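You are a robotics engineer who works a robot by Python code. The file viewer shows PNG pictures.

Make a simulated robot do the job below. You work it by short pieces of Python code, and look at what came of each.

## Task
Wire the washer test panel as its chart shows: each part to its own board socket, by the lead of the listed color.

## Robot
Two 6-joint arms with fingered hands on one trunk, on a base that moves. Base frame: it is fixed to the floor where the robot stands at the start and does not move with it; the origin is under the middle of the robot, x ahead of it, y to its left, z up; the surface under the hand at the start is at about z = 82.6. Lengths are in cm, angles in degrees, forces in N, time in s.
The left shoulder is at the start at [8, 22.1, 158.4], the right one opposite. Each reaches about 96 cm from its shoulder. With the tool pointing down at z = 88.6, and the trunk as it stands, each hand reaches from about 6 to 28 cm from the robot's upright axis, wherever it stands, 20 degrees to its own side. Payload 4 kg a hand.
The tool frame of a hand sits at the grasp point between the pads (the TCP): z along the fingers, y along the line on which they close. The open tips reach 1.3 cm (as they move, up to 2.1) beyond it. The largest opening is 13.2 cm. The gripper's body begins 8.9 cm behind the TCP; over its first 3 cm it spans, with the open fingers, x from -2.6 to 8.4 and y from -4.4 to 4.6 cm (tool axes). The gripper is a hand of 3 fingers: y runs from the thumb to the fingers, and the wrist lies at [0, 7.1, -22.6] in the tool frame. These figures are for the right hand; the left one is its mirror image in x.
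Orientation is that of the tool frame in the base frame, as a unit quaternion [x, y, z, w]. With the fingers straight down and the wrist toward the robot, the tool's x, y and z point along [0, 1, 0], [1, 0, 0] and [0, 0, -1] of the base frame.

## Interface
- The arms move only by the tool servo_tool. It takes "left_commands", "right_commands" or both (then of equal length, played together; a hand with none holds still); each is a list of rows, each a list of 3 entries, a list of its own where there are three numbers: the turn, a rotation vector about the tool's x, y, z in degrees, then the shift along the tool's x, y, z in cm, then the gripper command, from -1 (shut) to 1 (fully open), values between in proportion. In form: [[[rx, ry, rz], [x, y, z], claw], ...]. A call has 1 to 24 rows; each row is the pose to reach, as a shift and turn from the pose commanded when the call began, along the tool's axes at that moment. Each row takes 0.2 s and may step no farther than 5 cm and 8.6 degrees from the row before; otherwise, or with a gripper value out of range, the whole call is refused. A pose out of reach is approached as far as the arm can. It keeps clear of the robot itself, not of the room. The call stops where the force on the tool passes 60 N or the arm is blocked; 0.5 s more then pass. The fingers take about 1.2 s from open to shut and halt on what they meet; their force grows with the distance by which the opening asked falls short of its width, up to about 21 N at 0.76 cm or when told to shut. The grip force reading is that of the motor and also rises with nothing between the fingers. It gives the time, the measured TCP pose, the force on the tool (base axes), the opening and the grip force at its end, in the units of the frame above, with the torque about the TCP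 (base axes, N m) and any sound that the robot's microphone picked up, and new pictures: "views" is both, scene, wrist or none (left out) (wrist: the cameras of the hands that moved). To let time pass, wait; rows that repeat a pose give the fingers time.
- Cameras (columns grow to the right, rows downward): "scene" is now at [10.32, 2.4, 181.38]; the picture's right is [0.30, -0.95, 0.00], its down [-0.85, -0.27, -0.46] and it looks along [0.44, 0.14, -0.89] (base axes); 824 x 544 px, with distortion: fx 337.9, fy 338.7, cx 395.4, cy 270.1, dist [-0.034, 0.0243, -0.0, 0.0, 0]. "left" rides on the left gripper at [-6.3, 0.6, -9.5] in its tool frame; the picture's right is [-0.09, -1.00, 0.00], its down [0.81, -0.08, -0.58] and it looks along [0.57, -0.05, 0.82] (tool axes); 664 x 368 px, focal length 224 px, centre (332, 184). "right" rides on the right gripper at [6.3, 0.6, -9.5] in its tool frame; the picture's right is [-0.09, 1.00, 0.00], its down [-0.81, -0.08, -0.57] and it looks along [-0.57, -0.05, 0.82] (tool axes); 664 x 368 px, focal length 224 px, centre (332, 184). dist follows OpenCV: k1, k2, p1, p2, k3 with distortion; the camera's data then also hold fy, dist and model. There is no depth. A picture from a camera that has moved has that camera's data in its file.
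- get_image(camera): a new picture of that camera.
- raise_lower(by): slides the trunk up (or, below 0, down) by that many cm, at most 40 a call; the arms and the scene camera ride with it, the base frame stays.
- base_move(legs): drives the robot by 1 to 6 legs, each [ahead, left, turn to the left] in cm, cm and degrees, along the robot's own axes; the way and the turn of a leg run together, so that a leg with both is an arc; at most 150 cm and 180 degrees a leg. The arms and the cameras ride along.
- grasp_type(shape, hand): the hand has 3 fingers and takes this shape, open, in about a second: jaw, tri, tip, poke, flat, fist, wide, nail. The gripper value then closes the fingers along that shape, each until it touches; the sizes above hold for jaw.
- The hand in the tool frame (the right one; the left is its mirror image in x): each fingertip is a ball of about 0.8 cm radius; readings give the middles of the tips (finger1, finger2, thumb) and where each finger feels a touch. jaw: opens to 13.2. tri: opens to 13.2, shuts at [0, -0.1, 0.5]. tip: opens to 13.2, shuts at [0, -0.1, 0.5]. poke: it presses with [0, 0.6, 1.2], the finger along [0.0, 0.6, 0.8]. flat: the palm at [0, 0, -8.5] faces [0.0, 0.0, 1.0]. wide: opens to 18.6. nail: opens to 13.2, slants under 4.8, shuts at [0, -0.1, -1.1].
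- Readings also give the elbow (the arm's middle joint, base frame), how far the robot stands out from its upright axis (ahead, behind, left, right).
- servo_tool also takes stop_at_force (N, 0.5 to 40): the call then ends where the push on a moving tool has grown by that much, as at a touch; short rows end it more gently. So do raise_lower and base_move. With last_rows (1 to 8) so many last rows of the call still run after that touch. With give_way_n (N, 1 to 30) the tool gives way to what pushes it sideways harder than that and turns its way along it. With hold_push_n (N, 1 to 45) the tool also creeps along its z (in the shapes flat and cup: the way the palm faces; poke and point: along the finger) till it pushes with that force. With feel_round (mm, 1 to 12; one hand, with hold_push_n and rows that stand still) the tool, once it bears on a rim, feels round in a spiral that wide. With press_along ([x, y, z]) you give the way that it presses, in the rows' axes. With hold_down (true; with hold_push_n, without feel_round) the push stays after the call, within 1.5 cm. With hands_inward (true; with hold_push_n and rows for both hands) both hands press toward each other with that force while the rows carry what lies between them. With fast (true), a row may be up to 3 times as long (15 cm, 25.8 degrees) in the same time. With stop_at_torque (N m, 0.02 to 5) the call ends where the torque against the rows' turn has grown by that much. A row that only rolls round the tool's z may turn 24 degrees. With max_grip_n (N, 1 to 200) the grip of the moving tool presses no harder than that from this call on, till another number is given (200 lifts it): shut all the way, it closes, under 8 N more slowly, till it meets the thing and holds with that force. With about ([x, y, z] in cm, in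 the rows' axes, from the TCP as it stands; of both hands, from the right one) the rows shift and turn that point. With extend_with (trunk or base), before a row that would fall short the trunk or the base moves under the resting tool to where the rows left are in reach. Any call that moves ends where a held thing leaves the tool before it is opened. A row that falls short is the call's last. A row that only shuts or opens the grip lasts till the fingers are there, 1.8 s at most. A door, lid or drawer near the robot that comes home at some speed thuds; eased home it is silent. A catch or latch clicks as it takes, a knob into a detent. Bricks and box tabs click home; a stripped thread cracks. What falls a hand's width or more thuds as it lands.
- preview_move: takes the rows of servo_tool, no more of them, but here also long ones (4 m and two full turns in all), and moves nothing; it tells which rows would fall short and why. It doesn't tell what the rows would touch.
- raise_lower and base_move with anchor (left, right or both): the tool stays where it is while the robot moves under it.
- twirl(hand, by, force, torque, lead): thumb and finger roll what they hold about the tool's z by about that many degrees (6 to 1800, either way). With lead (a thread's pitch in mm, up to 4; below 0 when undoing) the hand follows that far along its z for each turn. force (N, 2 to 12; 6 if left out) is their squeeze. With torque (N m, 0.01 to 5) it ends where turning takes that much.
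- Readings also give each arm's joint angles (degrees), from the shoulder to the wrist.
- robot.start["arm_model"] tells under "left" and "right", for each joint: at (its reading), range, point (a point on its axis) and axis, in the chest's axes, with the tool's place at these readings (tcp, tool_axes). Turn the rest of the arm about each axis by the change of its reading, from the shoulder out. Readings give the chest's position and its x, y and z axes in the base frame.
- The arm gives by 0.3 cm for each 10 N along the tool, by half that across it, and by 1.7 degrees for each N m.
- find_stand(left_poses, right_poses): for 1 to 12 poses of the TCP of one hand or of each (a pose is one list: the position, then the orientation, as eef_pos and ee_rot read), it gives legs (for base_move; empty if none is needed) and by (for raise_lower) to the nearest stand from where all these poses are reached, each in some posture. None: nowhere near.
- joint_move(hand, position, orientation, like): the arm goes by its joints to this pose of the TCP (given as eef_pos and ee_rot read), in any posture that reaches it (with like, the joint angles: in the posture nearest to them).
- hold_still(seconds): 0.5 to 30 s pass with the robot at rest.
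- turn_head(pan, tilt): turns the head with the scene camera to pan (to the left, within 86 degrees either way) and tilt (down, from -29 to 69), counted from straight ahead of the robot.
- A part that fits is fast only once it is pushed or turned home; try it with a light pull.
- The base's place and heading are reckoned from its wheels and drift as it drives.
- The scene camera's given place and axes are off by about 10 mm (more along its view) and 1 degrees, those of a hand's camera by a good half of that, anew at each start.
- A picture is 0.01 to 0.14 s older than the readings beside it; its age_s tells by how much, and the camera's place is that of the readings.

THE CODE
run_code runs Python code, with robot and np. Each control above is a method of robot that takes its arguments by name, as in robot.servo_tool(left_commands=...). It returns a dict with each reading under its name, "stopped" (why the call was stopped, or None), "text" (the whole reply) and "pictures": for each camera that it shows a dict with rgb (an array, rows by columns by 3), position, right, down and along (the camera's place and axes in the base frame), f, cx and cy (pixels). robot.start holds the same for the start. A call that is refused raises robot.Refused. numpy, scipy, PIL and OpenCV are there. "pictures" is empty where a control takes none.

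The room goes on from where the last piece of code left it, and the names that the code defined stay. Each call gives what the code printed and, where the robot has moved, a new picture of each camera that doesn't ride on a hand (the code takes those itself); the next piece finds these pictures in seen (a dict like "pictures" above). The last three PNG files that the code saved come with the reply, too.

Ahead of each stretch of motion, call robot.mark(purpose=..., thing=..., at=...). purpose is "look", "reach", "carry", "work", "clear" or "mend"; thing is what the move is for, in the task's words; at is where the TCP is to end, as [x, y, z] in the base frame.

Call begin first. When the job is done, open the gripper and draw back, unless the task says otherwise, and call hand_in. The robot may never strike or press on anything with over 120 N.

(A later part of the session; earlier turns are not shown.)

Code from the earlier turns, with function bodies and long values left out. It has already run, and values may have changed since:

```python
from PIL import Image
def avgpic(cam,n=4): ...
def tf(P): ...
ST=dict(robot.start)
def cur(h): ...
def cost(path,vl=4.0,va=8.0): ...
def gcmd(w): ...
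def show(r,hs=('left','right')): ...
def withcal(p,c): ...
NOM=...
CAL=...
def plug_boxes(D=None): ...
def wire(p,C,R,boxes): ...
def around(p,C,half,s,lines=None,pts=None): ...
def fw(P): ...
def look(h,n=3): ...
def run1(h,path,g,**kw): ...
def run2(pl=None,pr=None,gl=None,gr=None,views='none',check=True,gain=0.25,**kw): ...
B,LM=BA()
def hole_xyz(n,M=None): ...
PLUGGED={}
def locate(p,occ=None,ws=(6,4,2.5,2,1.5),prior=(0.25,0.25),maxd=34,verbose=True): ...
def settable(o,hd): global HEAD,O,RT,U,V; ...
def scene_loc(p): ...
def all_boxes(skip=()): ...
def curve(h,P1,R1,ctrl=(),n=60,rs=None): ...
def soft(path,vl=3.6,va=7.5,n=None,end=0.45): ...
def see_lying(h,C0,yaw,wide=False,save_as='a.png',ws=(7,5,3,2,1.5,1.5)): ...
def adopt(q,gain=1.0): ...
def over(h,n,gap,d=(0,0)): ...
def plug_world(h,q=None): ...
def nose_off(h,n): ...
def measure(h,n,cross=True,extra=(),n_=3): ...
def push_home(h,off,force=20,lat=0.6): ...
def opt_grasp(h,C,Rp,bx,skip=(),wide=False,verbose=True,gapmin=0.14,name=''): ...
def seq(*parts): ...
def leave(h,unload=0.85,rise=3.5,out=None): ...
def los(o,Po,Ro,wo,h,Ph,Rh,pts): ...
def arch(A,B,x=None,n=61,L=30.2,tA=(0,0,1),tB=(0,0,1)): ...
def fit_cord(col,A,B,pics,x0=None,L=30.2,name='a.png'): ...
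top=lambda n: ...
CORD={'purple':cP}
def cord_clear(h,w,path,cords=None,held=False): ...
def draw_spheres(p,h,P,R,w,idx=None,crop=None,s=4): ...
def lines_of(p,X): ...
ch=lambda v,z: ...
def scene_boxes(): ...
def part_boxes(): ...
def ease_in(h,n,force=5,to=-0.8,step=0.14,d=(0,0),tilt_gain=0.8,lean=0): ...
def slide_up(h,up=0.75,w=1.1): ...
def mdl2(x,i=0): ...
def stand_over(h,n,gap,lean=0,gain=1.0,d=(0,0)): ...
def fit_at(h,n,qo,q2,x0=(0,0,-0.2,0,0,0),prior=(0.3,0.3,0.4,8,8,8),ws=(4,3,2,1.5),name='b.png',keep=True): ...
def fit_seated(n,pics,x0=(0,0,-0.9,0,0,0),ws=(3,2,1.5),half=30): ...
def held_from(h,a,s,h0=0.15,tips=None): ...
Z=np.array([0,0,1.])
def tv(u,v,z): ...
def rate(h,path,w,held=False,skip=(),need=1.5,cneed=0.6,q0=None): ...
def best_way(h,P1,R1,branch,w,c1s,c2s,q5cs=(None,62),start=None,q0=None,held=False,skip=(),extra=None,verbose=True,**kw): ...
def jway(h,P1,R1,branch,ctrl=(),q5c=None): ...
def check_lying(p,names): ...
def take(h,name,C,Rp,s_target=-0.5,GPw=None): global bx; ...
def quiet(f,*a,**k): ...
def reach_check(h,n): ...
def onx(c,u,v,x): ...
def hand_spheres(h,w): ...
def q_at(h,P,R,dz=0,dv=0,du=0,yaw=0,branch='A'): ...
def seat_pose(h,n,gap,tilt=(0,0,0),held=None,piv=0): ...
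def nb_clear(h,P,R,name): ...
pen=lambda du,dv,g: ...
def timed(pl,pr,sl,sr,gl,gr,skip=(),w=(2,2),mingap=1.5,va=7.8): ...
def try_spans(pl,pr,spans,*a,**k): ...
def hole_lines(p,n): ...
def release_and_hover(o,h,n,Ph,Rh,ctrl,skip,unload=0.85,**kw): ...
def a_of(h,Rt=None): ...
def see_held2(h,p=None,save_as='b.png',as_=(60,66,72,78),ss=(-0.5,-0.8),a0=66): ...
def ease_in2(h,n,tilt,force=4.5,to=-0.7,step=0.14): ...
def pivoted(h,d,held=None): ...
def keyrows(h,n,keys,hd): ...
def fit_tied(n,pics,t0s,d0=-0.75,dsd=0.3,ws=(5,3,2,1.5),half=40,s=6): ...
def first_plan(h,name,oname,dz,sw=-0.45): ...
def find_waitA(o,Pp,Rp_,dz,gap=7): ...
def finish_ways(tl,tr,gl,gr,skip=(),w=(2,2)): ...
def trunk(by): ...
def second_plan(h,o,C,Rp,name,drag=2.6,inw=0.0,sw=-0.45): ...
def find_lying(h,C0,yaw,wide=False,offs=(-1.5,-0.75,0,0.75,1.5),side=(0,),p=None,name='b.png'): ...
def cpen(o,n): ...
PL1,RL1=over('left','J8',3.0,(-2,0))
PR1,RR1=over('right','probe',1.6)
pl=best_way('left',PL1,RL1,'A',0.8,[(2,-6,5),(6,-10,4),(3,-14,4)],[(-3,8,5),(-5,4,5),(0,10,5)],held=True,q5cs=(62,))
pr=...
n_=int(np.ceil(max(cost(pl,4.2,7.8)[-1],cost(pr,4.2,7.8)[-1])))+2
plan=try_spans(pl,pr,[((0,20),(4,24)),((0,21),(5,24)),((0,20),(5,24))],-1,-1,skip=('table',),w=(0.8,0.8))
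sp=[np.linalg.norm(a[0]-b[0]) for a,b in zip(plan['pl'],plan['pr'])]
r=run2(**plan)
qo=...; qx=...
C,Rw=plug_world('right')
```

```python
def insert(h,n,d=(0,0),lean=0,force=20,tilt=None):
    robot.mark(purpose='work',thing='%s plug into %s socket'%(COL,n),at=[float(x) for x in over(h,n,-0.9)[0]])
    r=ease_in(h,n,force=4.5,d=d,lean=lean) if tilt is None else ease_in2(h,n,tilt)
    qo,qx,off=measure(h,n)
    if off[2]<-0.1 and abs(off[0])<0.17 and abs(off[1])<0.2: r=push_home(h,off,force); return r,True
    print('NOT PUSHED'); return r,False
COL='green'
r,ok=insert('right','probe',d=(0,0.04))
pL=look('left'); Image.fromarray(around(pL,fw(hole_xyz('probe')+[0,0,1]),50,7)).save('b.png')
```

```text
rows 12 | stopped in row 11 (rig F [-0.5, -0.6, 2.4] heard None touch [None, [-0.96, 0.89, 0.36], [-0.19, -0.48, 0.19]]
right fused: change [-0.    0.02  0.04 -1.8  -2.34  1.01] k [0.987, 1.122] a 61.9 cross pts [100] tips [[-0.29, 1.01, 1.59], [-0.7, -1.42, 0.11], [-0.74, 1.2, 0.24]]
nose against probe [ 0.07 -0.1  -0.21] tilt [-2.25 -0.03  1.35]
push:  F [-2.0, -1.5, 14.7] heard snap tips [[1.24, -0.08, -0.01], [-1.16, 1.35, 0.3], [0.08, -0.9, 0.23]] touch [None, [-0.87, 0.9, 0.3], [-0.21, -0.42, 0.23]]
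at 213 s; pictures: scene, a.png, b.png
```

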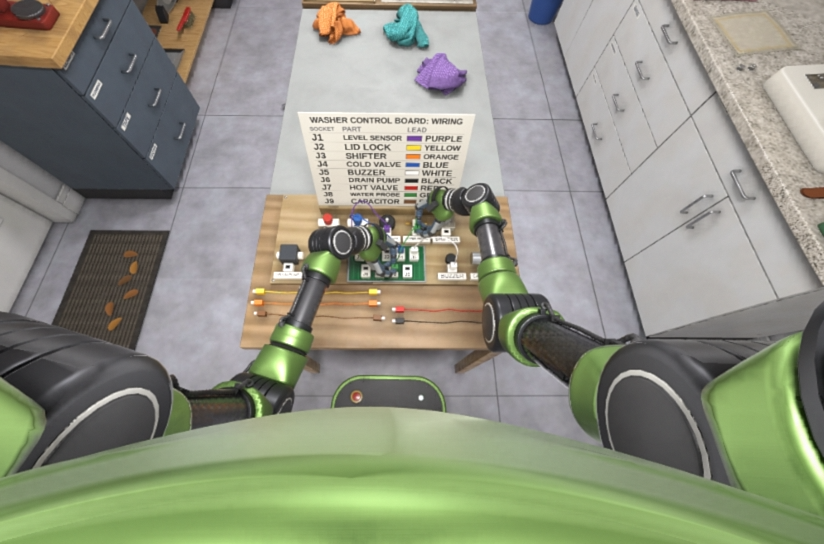

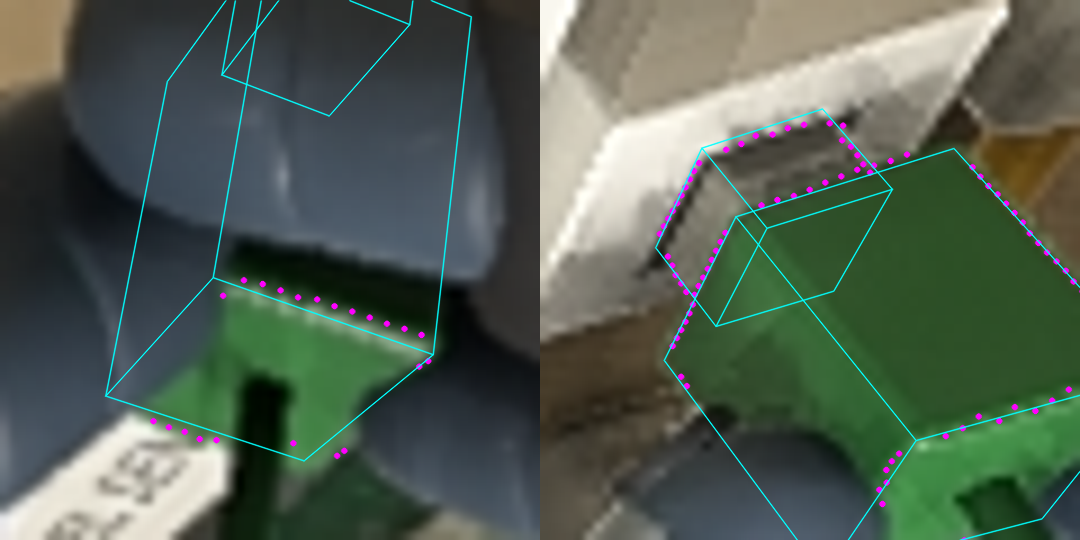

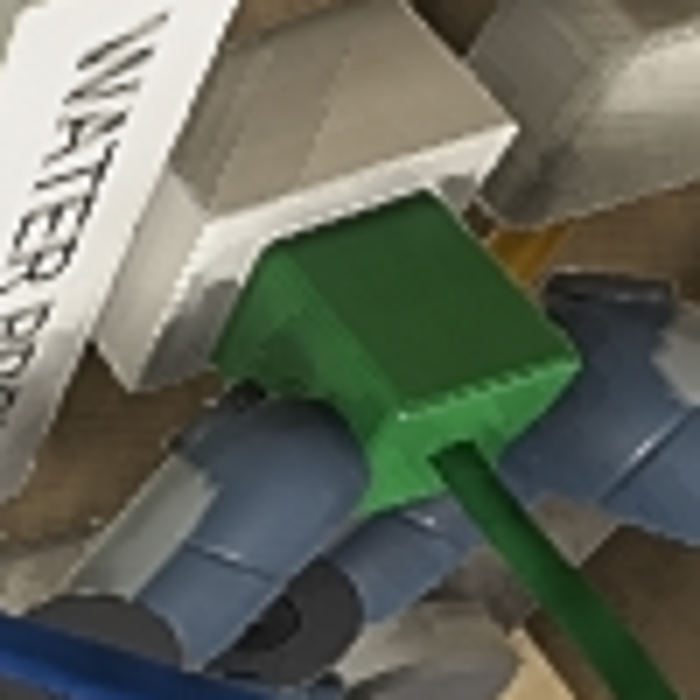

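```python
PLUGGED['probe']='green'; bx=all_boxes()
_los=los
def los(o,Po,Ro,wo,h,Ph,Rh,pts):
    m,uv,L=_los(o,Po,Ro,wo,h,Ph,Rh,pts); cam=Po+Ro@withcal(NOM[o],CAL[o])['position']
    X=np.array([fw(hole_xyz(n)+[0,0,z]) for n in PLUGGED for z in(0.7,1.6)])
    for t in pts:
        d=t-cam; l=np.linalg.norm(d); d/=l; s=np.clip((X-cam)@d,0,l); m=min(m,(np.linalg.norm(X-cam-s[:,None]*d,axis=1)-1.0).min())
    return m,uv,L
pq=see_held2('left',save_as=None)
PL1,RL1=over('left','J8',1.1)
plan=release_and_hover('right','left','J8',PL1,RL1,[PL1+tv(-0.5,0,1.2)],('plprobe','probe'),dus=(-2,0),dvs=(0,2),dzs=(5,8,11))
robot.mark(purpose='carry',thing='green plug to J8',at=[float(x) for x in PL1])
r=run2(**plan); show(r)
pq=see_held2('left',save_as=None); nose_off('left','J8'); qo,qx,off=measure('left','J8')
Image.fromarray(np.vstack([qo['rgb'],qx[0]['rgb']])).resize((996,1104)).save('b.png')
```

```text
score 22.7 scale 0.962 sd [0.04 0.03 0.09 1.01 0.86 1.09] n 30 med px 0.1 a 67.9    tips in plug frame [[-0.36, -1.27, 1.65], [-0.76, 1.21, 0.27], [-0.63, -1.22, 0.13]] nose tip in tool [-0.17  0.37  3.03] 
[10.3, -2, 2, 5, (335, 290), 0.35, [335.0, 291.0], 24.7, 7.1, 44, 3.43, 1.9, 41]
[10.6, -2, 2, 8, (340, 165), 0.53, [340.0, 166.0], 28.3, 8.6, 23, 2.17, 3.7, 34]
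[10.7, 0, 2, 5, (335, 290), 0.32, [335.0, 291.0], 26.2, 8.8, 44, 3.48, 4.4, 47]
rows 11 arm gap 7.2 margins 10 36 body 75 61
 clear L ('J8', (2.8, 18)) R ('lprobe', (1.21, 18)) TCP span max 16.8 end q [-16.  -0.   0.  88.  36. -49. 158.] [-13.   9.   0.  85.  17. -60. 131.]
 fast False max turn 8.1 min|q6| 6.0 6.0 spans [17, 17, 16, 16, 16, 16, 15, 15, 15, 15, 15]
t 216.3 stopped None
left TCP(table) [22.58 -1.24 89.53] F [-0.2, 0.4, -1.2] w 0.73 gf 21.1 q [-16.0, -0.5, 0.0, 88.3, 35.8, -49.5, 158.2] tips [[-1.23, -0.13, 0.05], [1.25, 1.2, 0.39], [0.0, -0.98, 0.3]]
right TCP(table) [ 32.83 -11.6   92.6 ] F [-0.1, 0.3, 0.0] w 2.01 gf 0.1 q [-13.5, 9.0, 0.0, 85.9, 17.0, -59.9, 131.1] tips [[1.14, 1.67, 0.48], [-1.19, 1.65, 0.49], [-0.01, -1.88, 0.33]]
   left_touch : [None, [0.9, 0.83, 0.4], [0.28, -0.34, 0.25]]
   left joints allow a turn about the tool's z of : [120.0, 0.0]
   right joints allow a turn about the tool's z of : [30.0, -110.0]
score 22.5 scale 0.964 sd [0.04 0.03 0.1  0.99 0.81 1.11] n 29 med px 0.13 a 67.9    tips in plug frame [[-0.33, -1.19, 1.62], [-0.71, 1.25, 0.21], [-0.65, -1.27, 0.14]] nose tip in tool [-0.19  0.41  2.96] 
nose against J8 [-0.08  0.04  1.14] tilt [ 0.3   1.6  -1.13]
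left fused: change [ 0.01  0.02  0.04  2.99 -2.94  0.09] k [0.962, 1.038] a 65.0 cross pts [99] tips [[-0.26, -1.12, 1.66], [-0.71, 1.24, 0.15], [-0.66, -1.28, 0.21]]
nose against J8 [-0.16  0.17  1.17] tilt [ 3.2   1.93 -4.26]
at 216 s; pictures: scene, a.png, b.png
```

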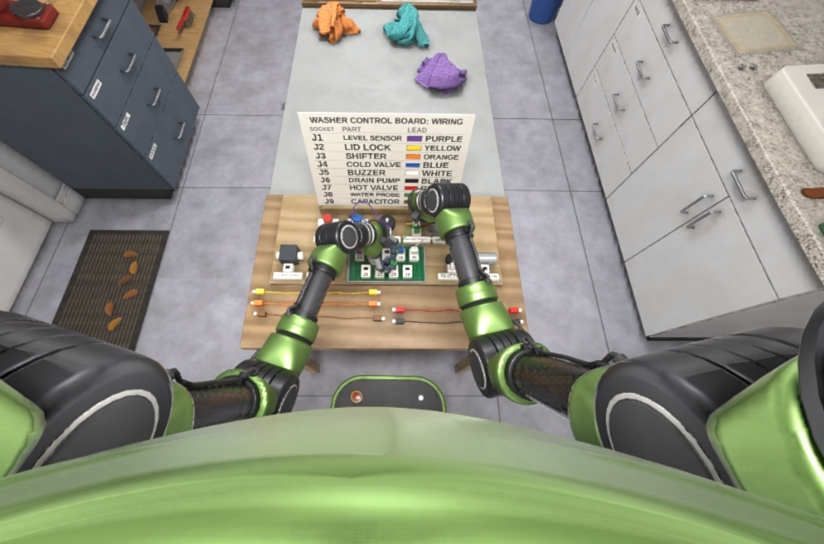

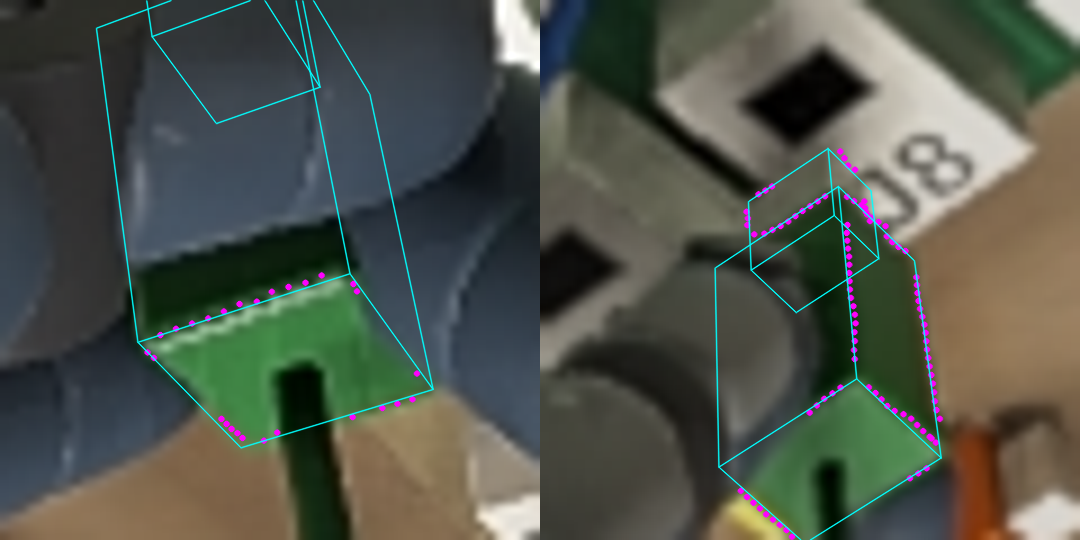

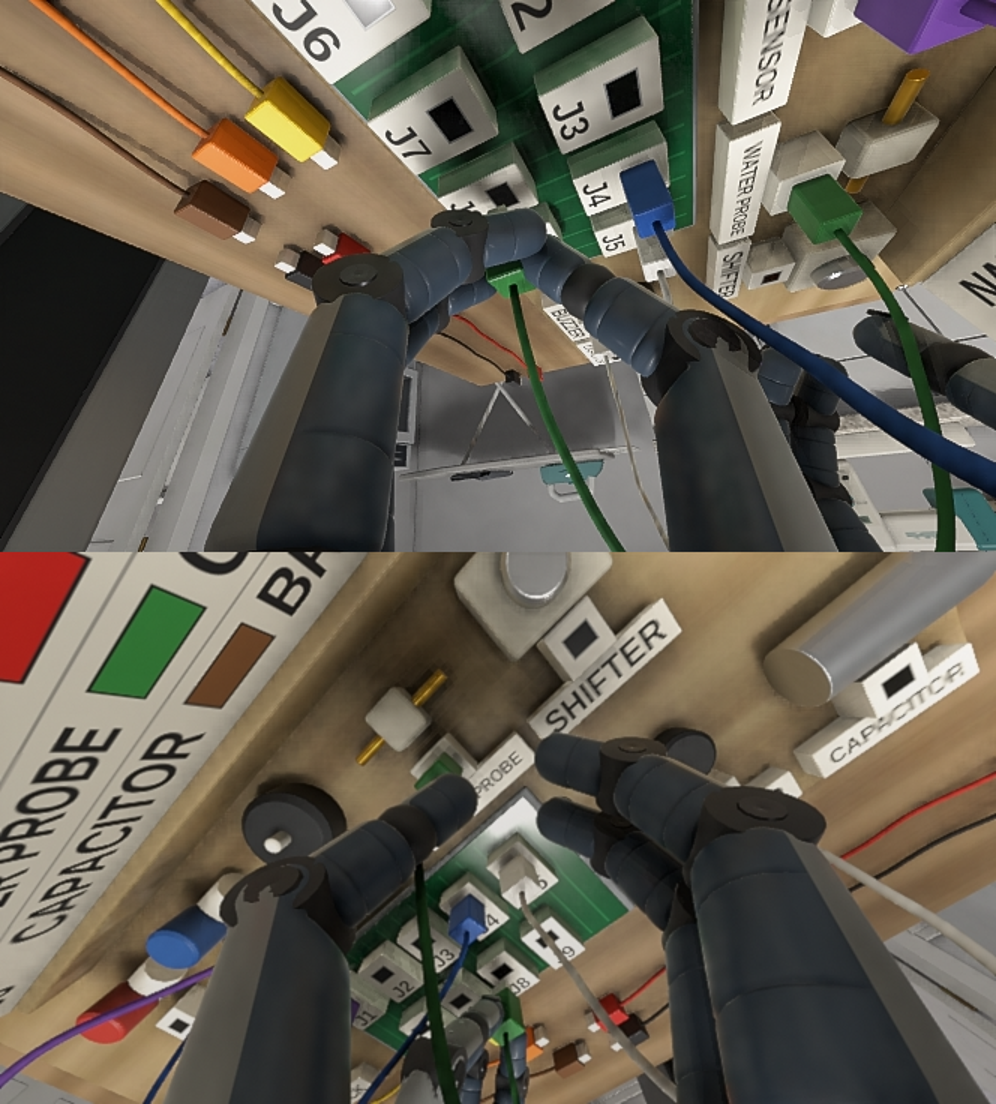

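```python
r,ok=insert('left','J8',d=(-0.02,0.03))
q2=adopt(locate(look('right',4),verbose=False)); Image.fromarray(fit_tied('J8',[q2],[(0,0,0)],d0=-0.85,half=28,s=10)).save('b.png')
```

```text
rows 12 | stopped in row 9 (left F [-0.7, 1.0, 0.5] heard None touch [None, [0.82, 1.09, 0.44], [0.09, -0.16, 0.08]]
left fused: change [ 0.05  0.12  0.14 -5.05 -1.89 -8.63] k [0.964, 1.039] a 62.1 cross pts [100] tips [[-0.03, -1.3, 1.49], [-0.71, 1.2, 0.25], [-0.65, -1.29, 0.19]]
nose against J8 [0.22 0.33 0.01] tilt [ 2.48 -8.32  4.23]
NOT PUSHED
J8 depth, tilt [ -0.62   4.1   11.23 -25.86] med 0.2 59
at 219 s; pictures: scene, a.png, b.png
```

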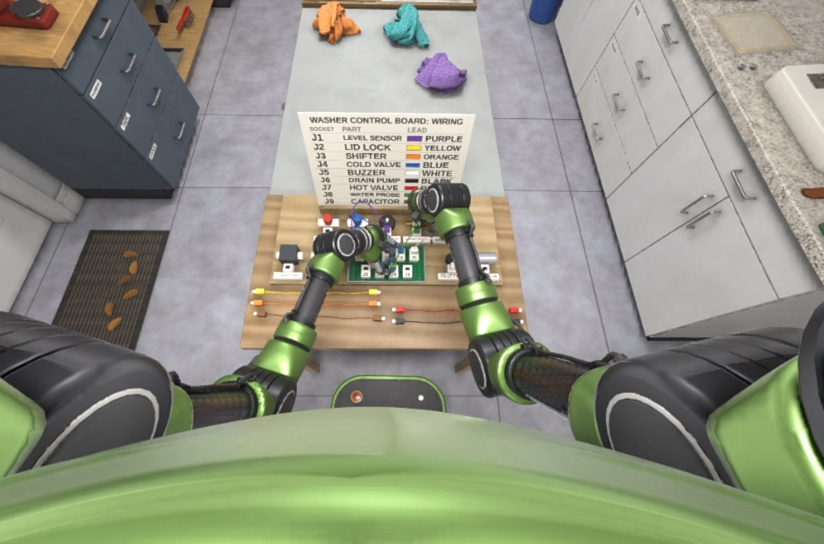

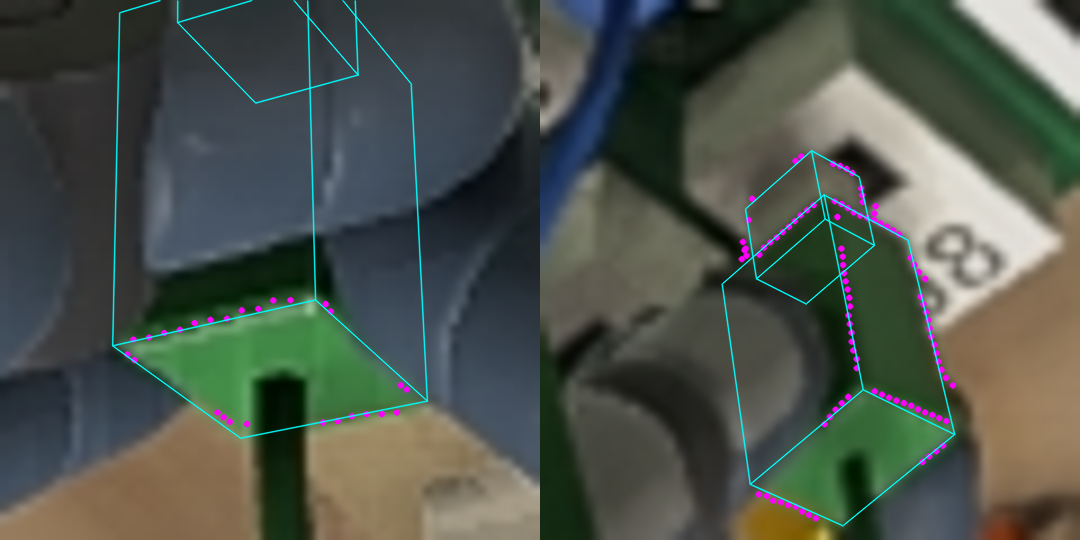

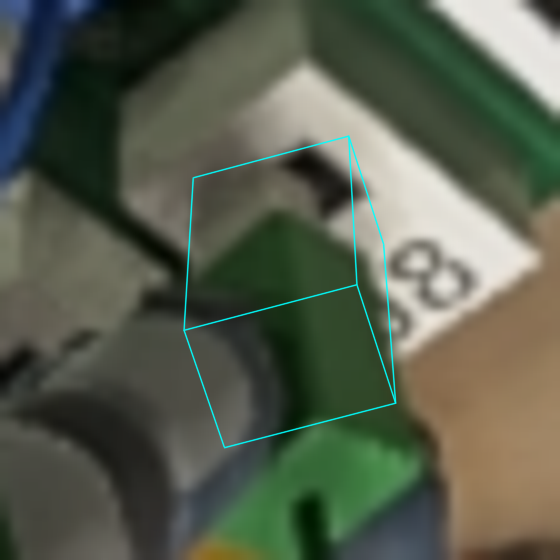

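```python
print(ST['left_fingertips'],ST['left_gripper_force'])
x=fit_at('left','J8',qo:=adopt(locate(look('left',4),verbose=False)),q2,x0=(0.2,0.3,0.0,2,-7,4),prior=(0.2,0.2,0.05,5,5,4),name='c.png')
P1,R1=stand_over('left','J8',0.4,gain=0.7); P,R=cur('left')
robot.mark(purpose='mend',thing='green plug into J8',at=[float(x) for x in P1])
r=run1('left',soft(curve('left',P1,R1,ctrl=[P+Z*0.55]),n=4),-1); print(r['left_contact_force'],r['left_fingertips'])
qo,qx,off=measure('left','J8')
x=fit_at('left','J8',qo,qx[0],x0=(off[0],off[1],off[2],0,-2,1),prior=(0.2,0.2,0.2,5,5,4),keep=False)
```

```text
[[-1.26, 0.0, 0.06], [1.16, 1.46, 0.56], [0.0, -0.7, 0.1]] 20.8
nose, tilt [ 0.26  0.31  0.03  2.48 -8.93  4.92] med 0.18 95 tips [[-0.01, -1.3, 1.5], [-0.71, 1.2, 0.29], [-0.62, -1.29, 0.19]]
[0.2, -0.4, -0.4] [[-1.26, 0.0, 0.06], [1.16, 1.46, 0.56], [0.0, -0.7, 0.1]]
left fused: change [ 0.03 -0.01  0.01  0.24  0.79 -0.98] k [0.961, 1.026] a 62.6 cross pts [120] tips [[-0.04, -1.29, 1.5], [-0.76, 1.2, 0.26], [-0.63, -1.29, 0.18]]
nose against J8 [0.04 0.04 0.27] tilt [-0.08 -4.01  1.44]
nose, tilt [ 0.05  0.04  0.28  0.22 -4.28  1.73] med 0.15 108 tips [[-0.02, -1.3, 1.5], [-0.76, 1.19, 0.29], [-0.62, -1.3, 0.19]]
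at 220 s; pictures: scene, c.png, a.png, b.png
```

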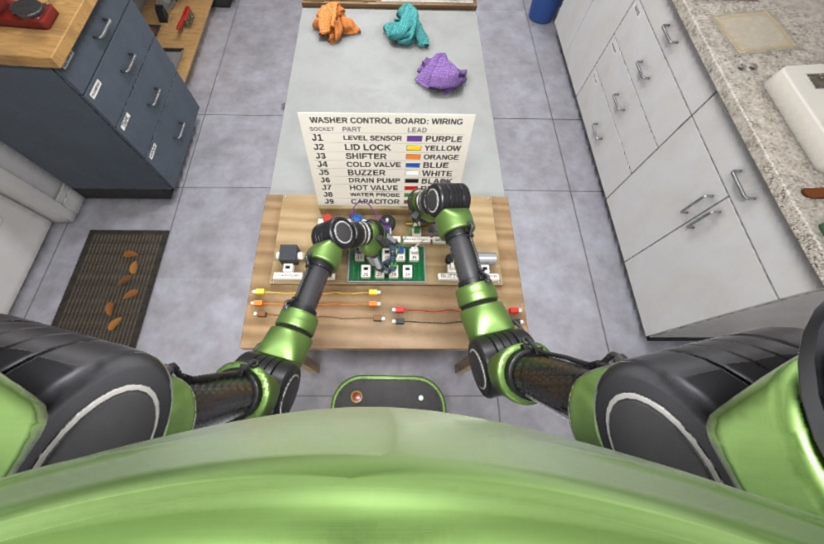

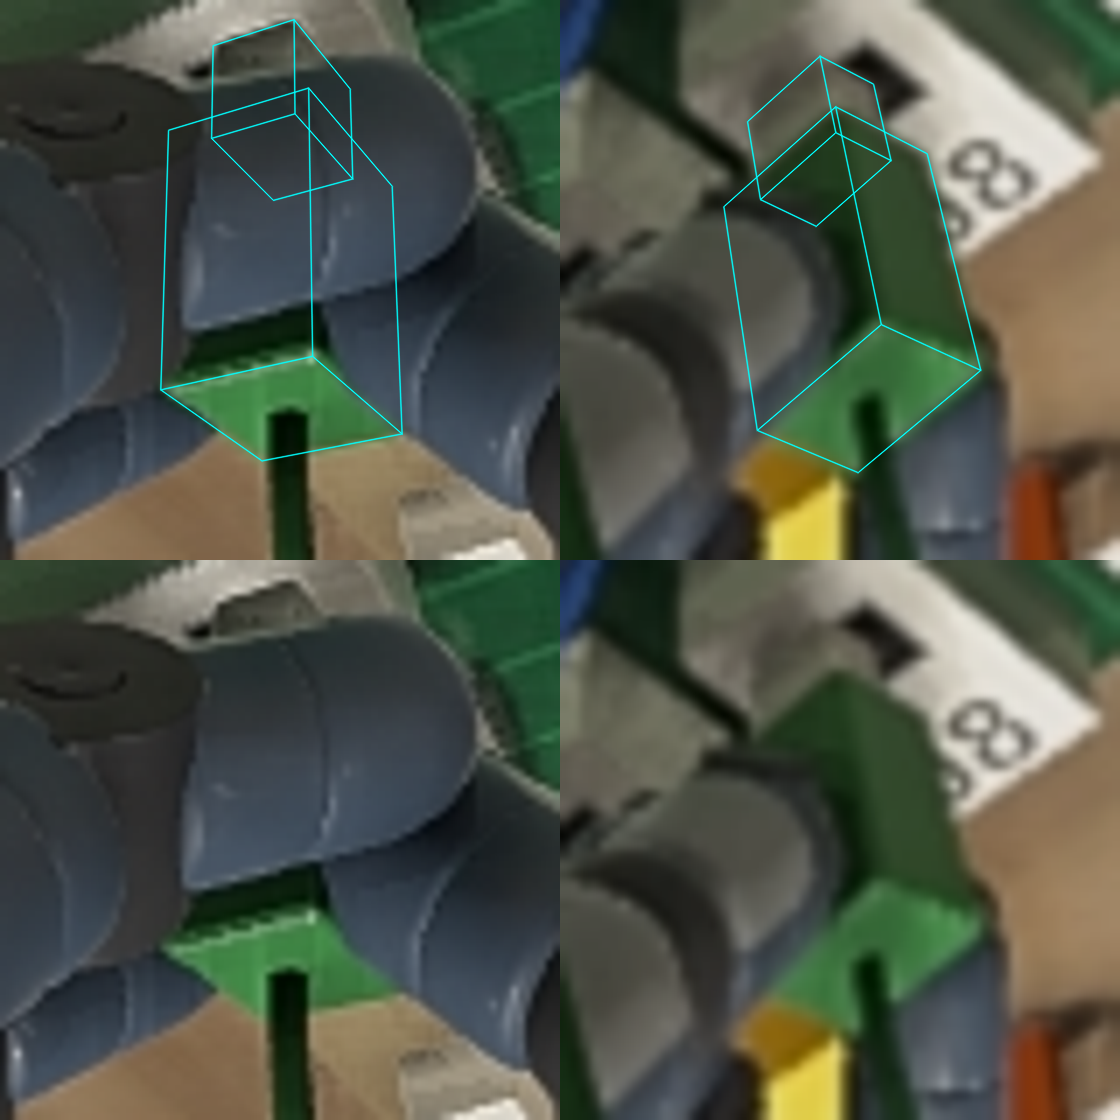

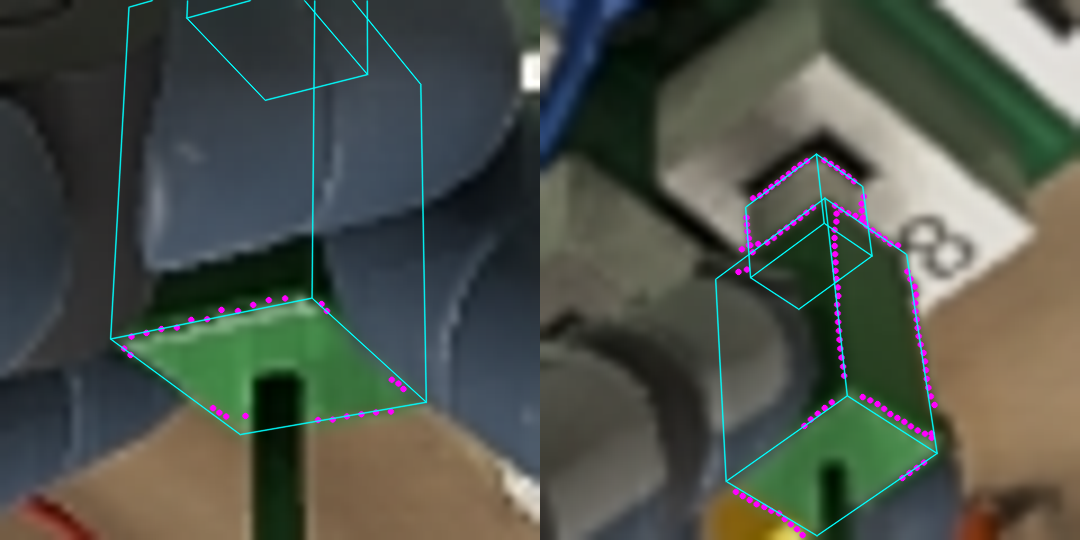

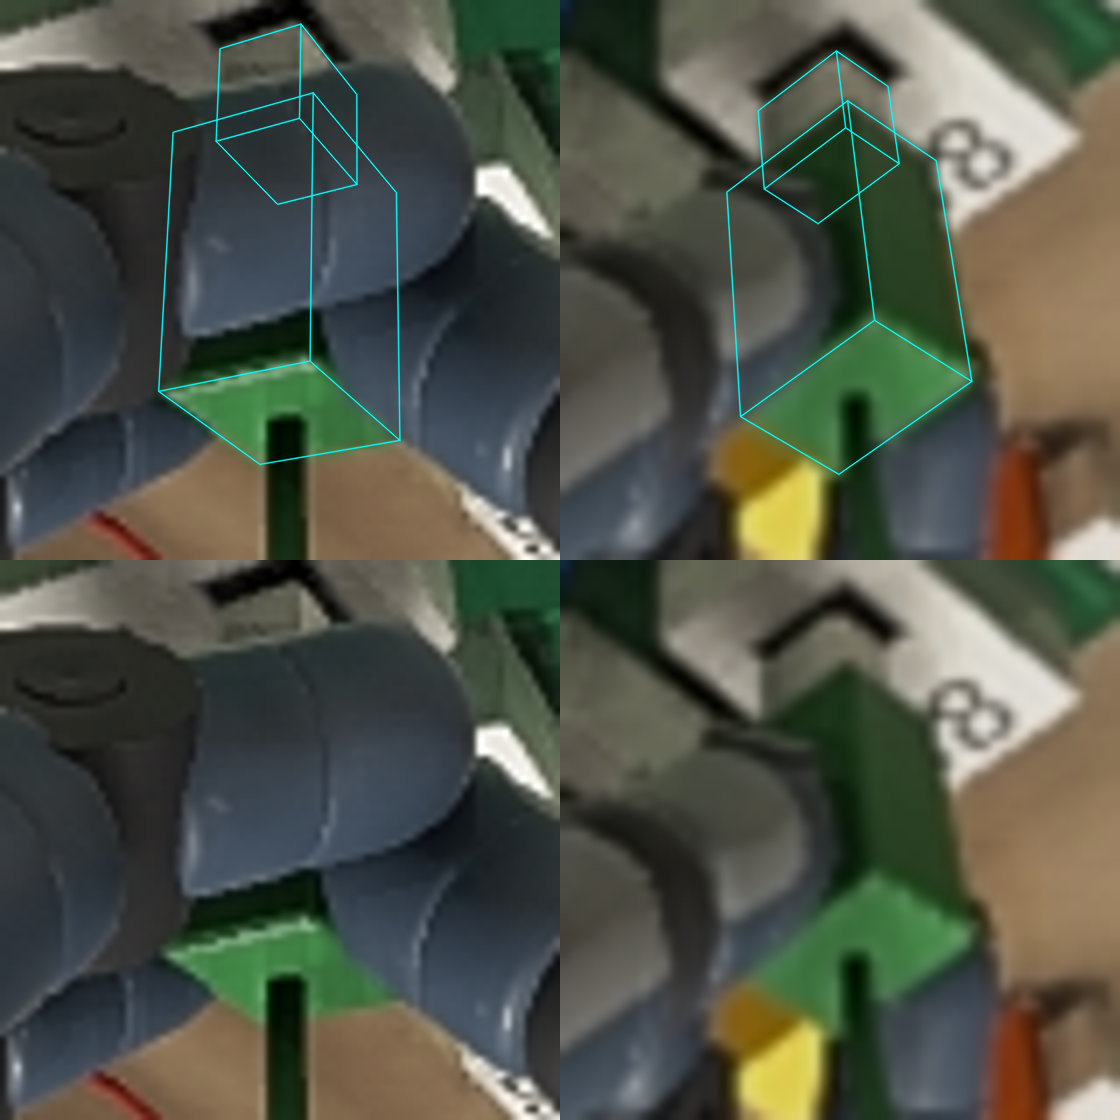

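```python
r,ok=insert('left','J8')
q2=adopt(locate(look('right',4),verbose=False)); Image.fromarray(fit_tied('J8',[q2],[(0,0,0)],d0=-0.85,half=28,s=10)).save('b.png')
```

```text
rows 10 | stopped in row 9 (left F [0.2, -0.2, 1.2] heard None touch [None, [0.88, 1.17, 0.5], [0.13, -0.17, 0.23]]
left fused: change [-0.02  0.04  0.04  0.9  -0.3   0.88] k [0.963, 1.048] a 62.4 cross pts [112] tips [[-0.03, -1.31, 1.48], [-0.72, 1.17, 0.21], [-0.63, -1.32, 0.17]]
nose against J8 [-0.09 -0.01 -0.26] tilt [ 0.29  0.17 -0.67]
push:  F [-3.4, 1.8, 15.5] heard snap tips [[-1.19, 0.13, 0.06], [1.22, 1.57, 0.58], [0.05, -0.64, 0.16]] touch [None, [0.96, 1.19, 0.52], [0.07, -0.08, 0.22]]
J8 depth, tilt [-0.87  0.78 -0.61  0.34] med 0.15 82
at 224 s; pictures: scene, a.png, b.png
```

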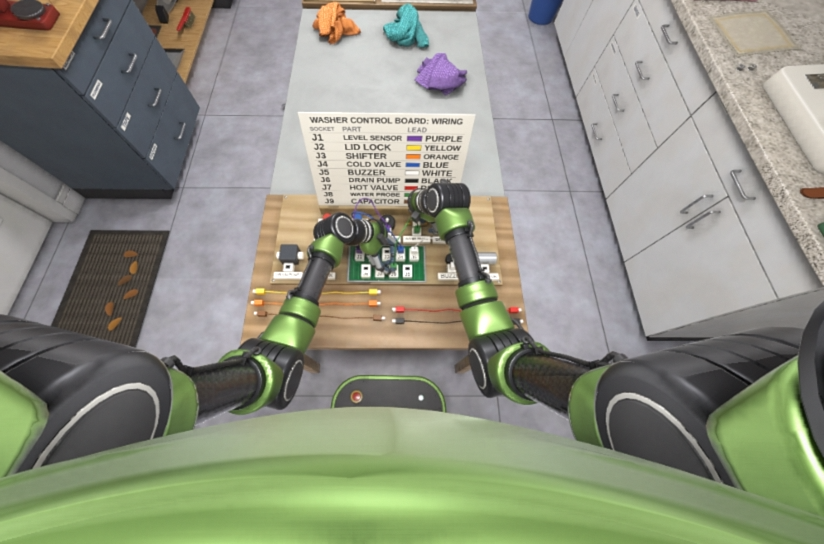

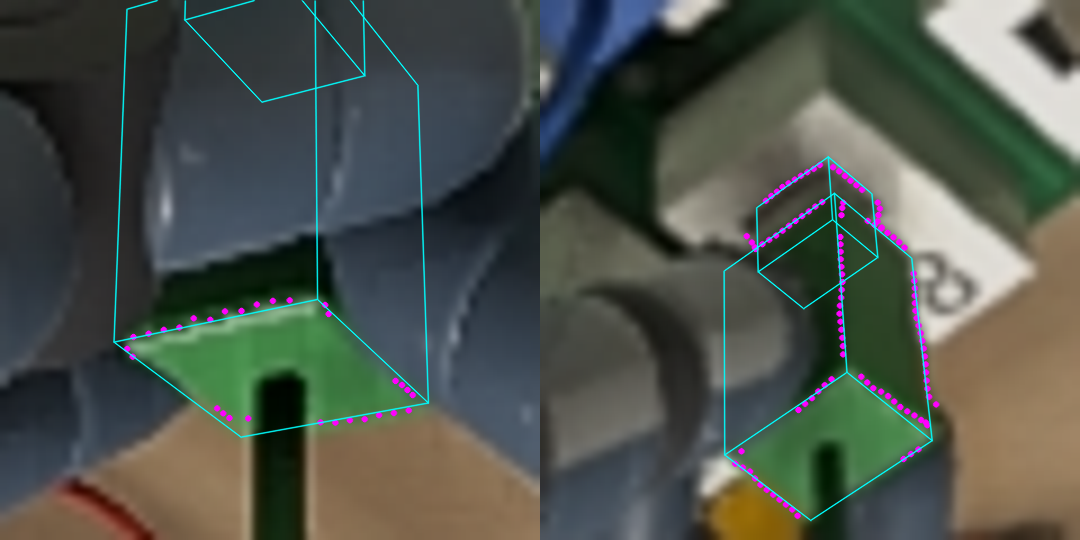

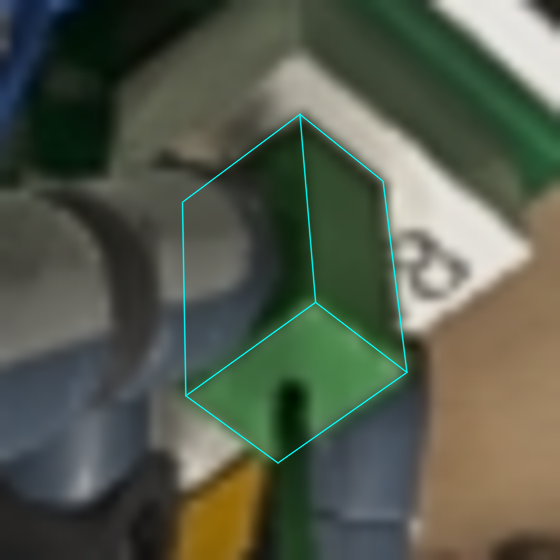

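```python
PLUGGED['J8']='green'; bx=all_boxes()
Sx=scene_loc(avgpic('scene',3))
CORD['green'],xG=fit_cord('green',top('J8'),top('probe'),[q2,Sx],name='a.png'); print(CORD['green'][::10].round(0).tolist())
(Pn,Rn),_,wR=first_plan('right','brownR','brownL',6,sw=-0.8)
Pw,Rw=find_waitA('left',Pn,Rn,6)
a0,a1=leave('left')
pl=best_way('left',Pw,Rw,'A',1.9,[(-1,2,7),(-3,3,9),(-2,5,6)],[(-12,-10,2),(-16,-18,2),(-14,-22,0)],start=a0,skip=('plJ8',))
pr=best_way('right',Pn,Rn,'B',1.8,[(0,-3,16),(2,-4,20),(2,-6,16)],[(4,-8,14),(8,-10,18),(6,-14,16)],skip=('brownR',))
print([tf(x[0]).round(0).tolist() for x in pr[::6]])
```

```text
[[22.0, -2.0, 88.0], [21.0, -5.0, 92.0], [23.0, -5.0, 96.0], [28.0, -5.0, 99.0], [32.0, -7.0, 97.0], [33.0, -8.0, 93.0], [34.0, -9.0, 88.0]]
brownR a,eps,psi,s0,h0,dy,w [55.99  3.1   0.6  -0.8   0.15 -0.1   1.6 ] gaps [0.41 0.29] tips s,h [-0.76  0.05 -0.87  0.22] [('orangeR', np.float64(0.15)), ('yellowR', np.float64(2.98)), ('blackL', np.float64(3.98))]
(np.float64(16.1), 28, 46, 93, 0, 0, np.float64(7.7), 14.47, array([ 46.,  27.,   0.,  64.,  58., -91., 122.]))
(np.float64(16.7), 28, 46, 98, 0, 0, np.float64(7.6), 16.98, array([ 46.,  27.,   0.,  72.,  59., -96., 129.]))
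left 16.5 ((-2, 5, 6), (-12, -10, 2), None) {'cost': 12.3, 'L': 52.0, 'body': 14.4, 'margin': 17.0, 'scene': 0.0, 'cord': 0.0}
left 16.5 ((-2, 5, 6), (-14, -22, 0), None) {'cost': 12.3, 'L': 52.0, 'body': 14.4, 'margin': 16.0, 'scene': 0.0, 'cord': 0.0}
right 23.0 ((2, -6, 16), (4, -8, 14), 62) {'cost': 19.4, 'L': 42.0, 'body': 34.1, 'margin': 21.0, 'scene': 0.0, 'cord': 0.1}
right 23.2 ((0, -3, 16), (6, -14, 16), 62) {'cost': 19.3, 'L': 43.0, 'body': 33.4, 'margin': 21.0, 'scene': 0.0, 'cord': 0.2}
[[33.0, -12.0, 93.0], [33.0, -13.0, 97.0], [31.0, -13.0, 100.0], [29.0, -12.0, 102.0], [26.0, -11.0, 104.0], [23.0, -9.0, 104.0], [19.0, -7.0, 103.0], [16.0, -4.0, 102.0], [12.0, -1.0, 99.0], [10.0, 1.0, 96.0], [8.0, 4.0, 92.0]]
at 224 s; pictures: a.png
```

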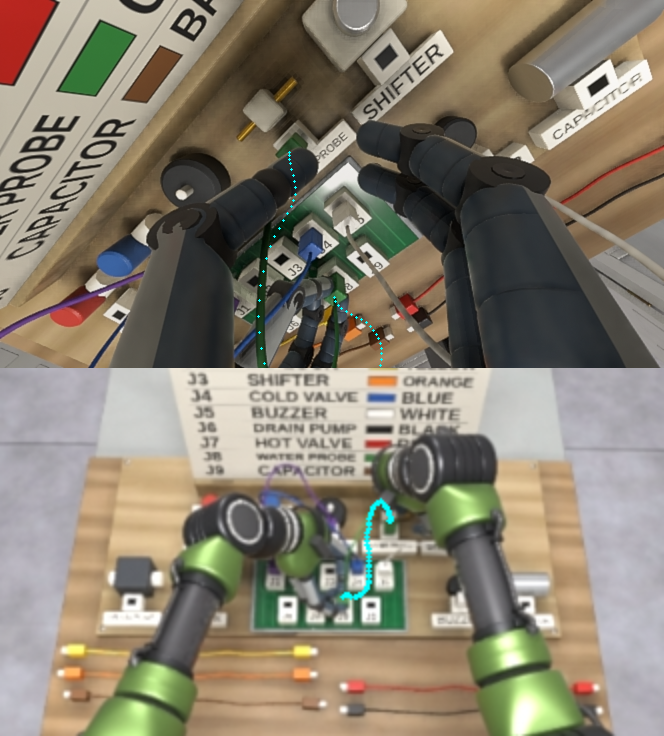

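```python
CORD['green']=arch(top('J8'),top('probe'),arch(top('J8'),top('probe')))
plan=try_spans(pl,pr,[((4,18),(3,24)),((4,18),(4,24)),((4,17),(2,24))],lambda i:-1 if i==0 else gcmd(1.9),gcmd(wR+0.08),skip=('plJ8','brownR'),w=(1.9,1.8))
robot.mark(purpose='reach',thing='brown lead, inner plug',at=[float(x) for x in Pn-Z*6])
r=run2(**plan); show(r)
if not any('out of reach' in k for k in r):
    trunk(-6); p,CR,RpR=find_lying('right',fw(LM['brownR']),HEAD-92,offs=(-0.6,0,0.6)); p2,CG,RG=see_lying('right',fw(LM['orangeR']),HEAD-90,save_as=None)
```

```text
rows 24 arm gap 7.7 margins 17 21 body 14 41
 clear L ('J7', (0.2, 18)) R ('plprobe', (3.5, 36)) TCP span max 49.0 end q [ 46.  27.   0.  64.  58. -91. 122.] [-68.  17.   0.  62. 130.  94.  27.]
 fast False max turn 8.1 min|q6| 6.0 4.0 spans [15, 15, 15, 16, 18, 20, 23, 26, 30, 33, 35, 37, 39, 41, 44, 46, 47, 49, 48, 48, 47, 47, 47, 47]
t 231.2 stopped None
left TCP(table) [27.99 46.03 99.03] F [0.5, -1.2, -0.2] w 1.82 gf 0.1 q [45.5, 26.4, 0.0, 64.5, 58.1, -91.7, 121.9] tips [[-1.22, 1.78, 0.47], [1.18, 1.71, 0.43], [-0.04, -1.85, 0.42]]
right TCP(table) [ 8.08  4.01 92.43] F [0.6, 0.3, 0.0] w 1.76 gf 0.0 q [-68.1, 16.7, 0.0, 61.7, 130.1, 94.0, 27.8] tips [[1.17, 1.57, 0.52], [-1.19, 1.65, 0.49], [-0.03, -1.81, 0.38]]
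   left joints allow a turn about the tool's z of : [50.0, -50.0]
   right joints allow a turn about the tool's z of : [50.0, -50.0]
trunk [24.68, 19.44, 146.77] None
left [0.02 0.01 0.02]
right [-0.15 -0.11  0.02]
plug at [ 8.11  2.47 83.02] yaw -93.3 fit 0.27 88 [170, 116, 57]
plug at [12.34  3.84 83.02] moved [-0.08  0.05  0.02] yaw -90.2 fit 0.17 58
at 232 s; pictures: scene, b.png
```

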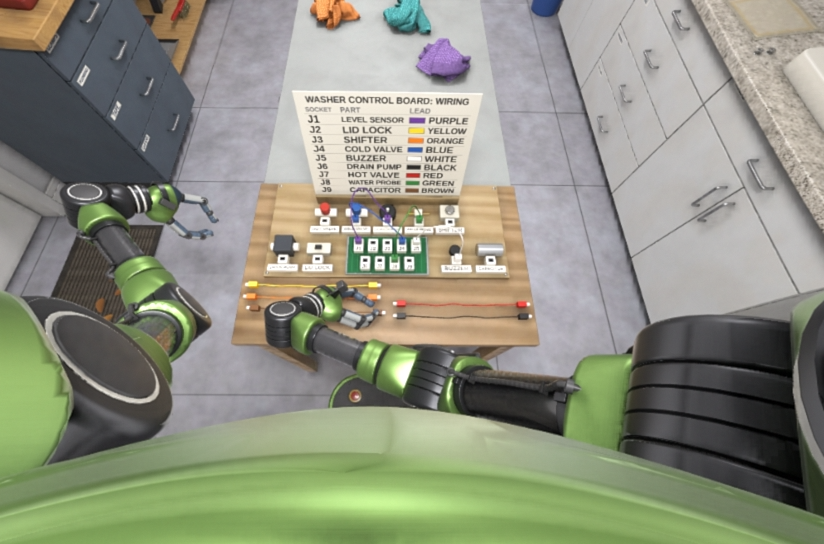

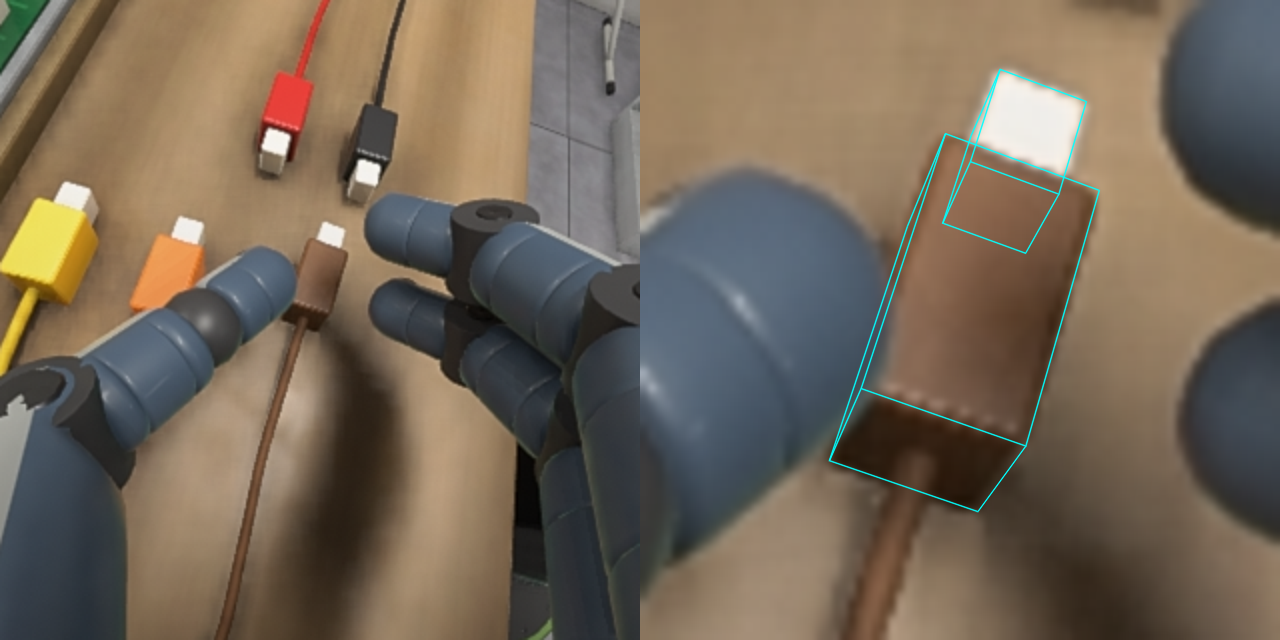

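```python
LM['orangeR']=tf(CG); LM['brownR']=tf(CR); bx=all_boxes()
GPw=opt_grasp('right',tf(CR),RT.T@RpR,bx,('brownR',),name='brownR',sw=-0.7)
p,CR,RpR,ok=take('right','brownR',CR,RpR,s_target=-0.7,GPw=GPw)
if ok: plan,(Pn,Rn),(P1,R1),Ct,wL=second_plan('right','left',CR,RpR,'brownL',drag=3.0,sw=-0.85)
```

```text
brownR a,eps,psi,s0,h0,dy,w [50.99  6.55  4.03 -0.69  0.21 -0.22  1.56] gaps [0.48 0.14] tips s,h [-0.57  0.02 -0.85  0.38] [('orangeR', np.float64(0.09)), ('yellowR', np.float64(3.05)), ('blackL', np.float64(3.65))]
lowest tip over table 0.04 [('orangeR', (0.09, 41)), ('yellowR', (3.05, 45)), ('blackL', (3.65, 18))]
down: stopped in row 9 (right hand): the force on the tool changed [0.4, -0.3, -0.3] touch None z against plan -0.16
plug at [ 8.05  2.55 83.02] moved [-0.06  0.08  0.  ] yaw -93.4 fit 0.24 71
tips in plug frame [[0.93, -1.03, 1.68], [-0.35, -2.0, -0.05], [-0.95, 1.59, 0.11]]
closed: w 1.12 gf 21.0 F [0.0, -1.5, 3.8] tips [[1.22, 0.6, 0.21], [-1.19, 1.29, 0.4], [0.02, -0.85, 0.08]] touch [[0.77, 0.38, 1.12], [-1.04, 0.88, 0.48], [-0.12, -0.42, 0.19]]
pinch at s -0.75
brownL a,eps,psi,s0,h0,dy,w [55.99  2.99 -0.01 -0.85  0.15 -0.    1.6 ] gaps [0.3  0.39] tips s,h [-0.82  0.05 -0.9   0.22] [('orangeL', np.float64(3.69)), ('panel', np.float64(3.74)), ('lpump', np.float64(4.44))]
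left 31.6 ((0, -10, 0), (18, -4, 6), 62) {'cost': 18.5, 'L': 32.0, 'body': 0.9, 'margin': 24.0, 'scene': 0.0, 'cord': 0.0}
left 38.1 ((0, -10, 0), (18, -4, 6), None) {'cost': 18.0, 'L': 32.0, 'body': -0.9, 'margin': 24.0, 'scene': 0.0, 'cord': 0.0}
rows 22 arm gap 3.5 margins 24 20 body 1 114
 clear L ('Ppump', (2.14, 0)) R ('orangeR', (1.13, 43)) TCP span max 47.9 end q [-23. -24.   0. 104. 128.  62.  -1.] [-54. -19.   0. 114. 144.  58.  56.]
 fast False max turn 8.1 min|q6| 1.8 6.0 spans [48, 48, 47, 46, 45, 44, 43, 42, 40, 39, 37, 36, 34, 33, 32, 31, 29, 29, 28, 28, 28, 28]
at 236 s; pictures: scene, a.png
```

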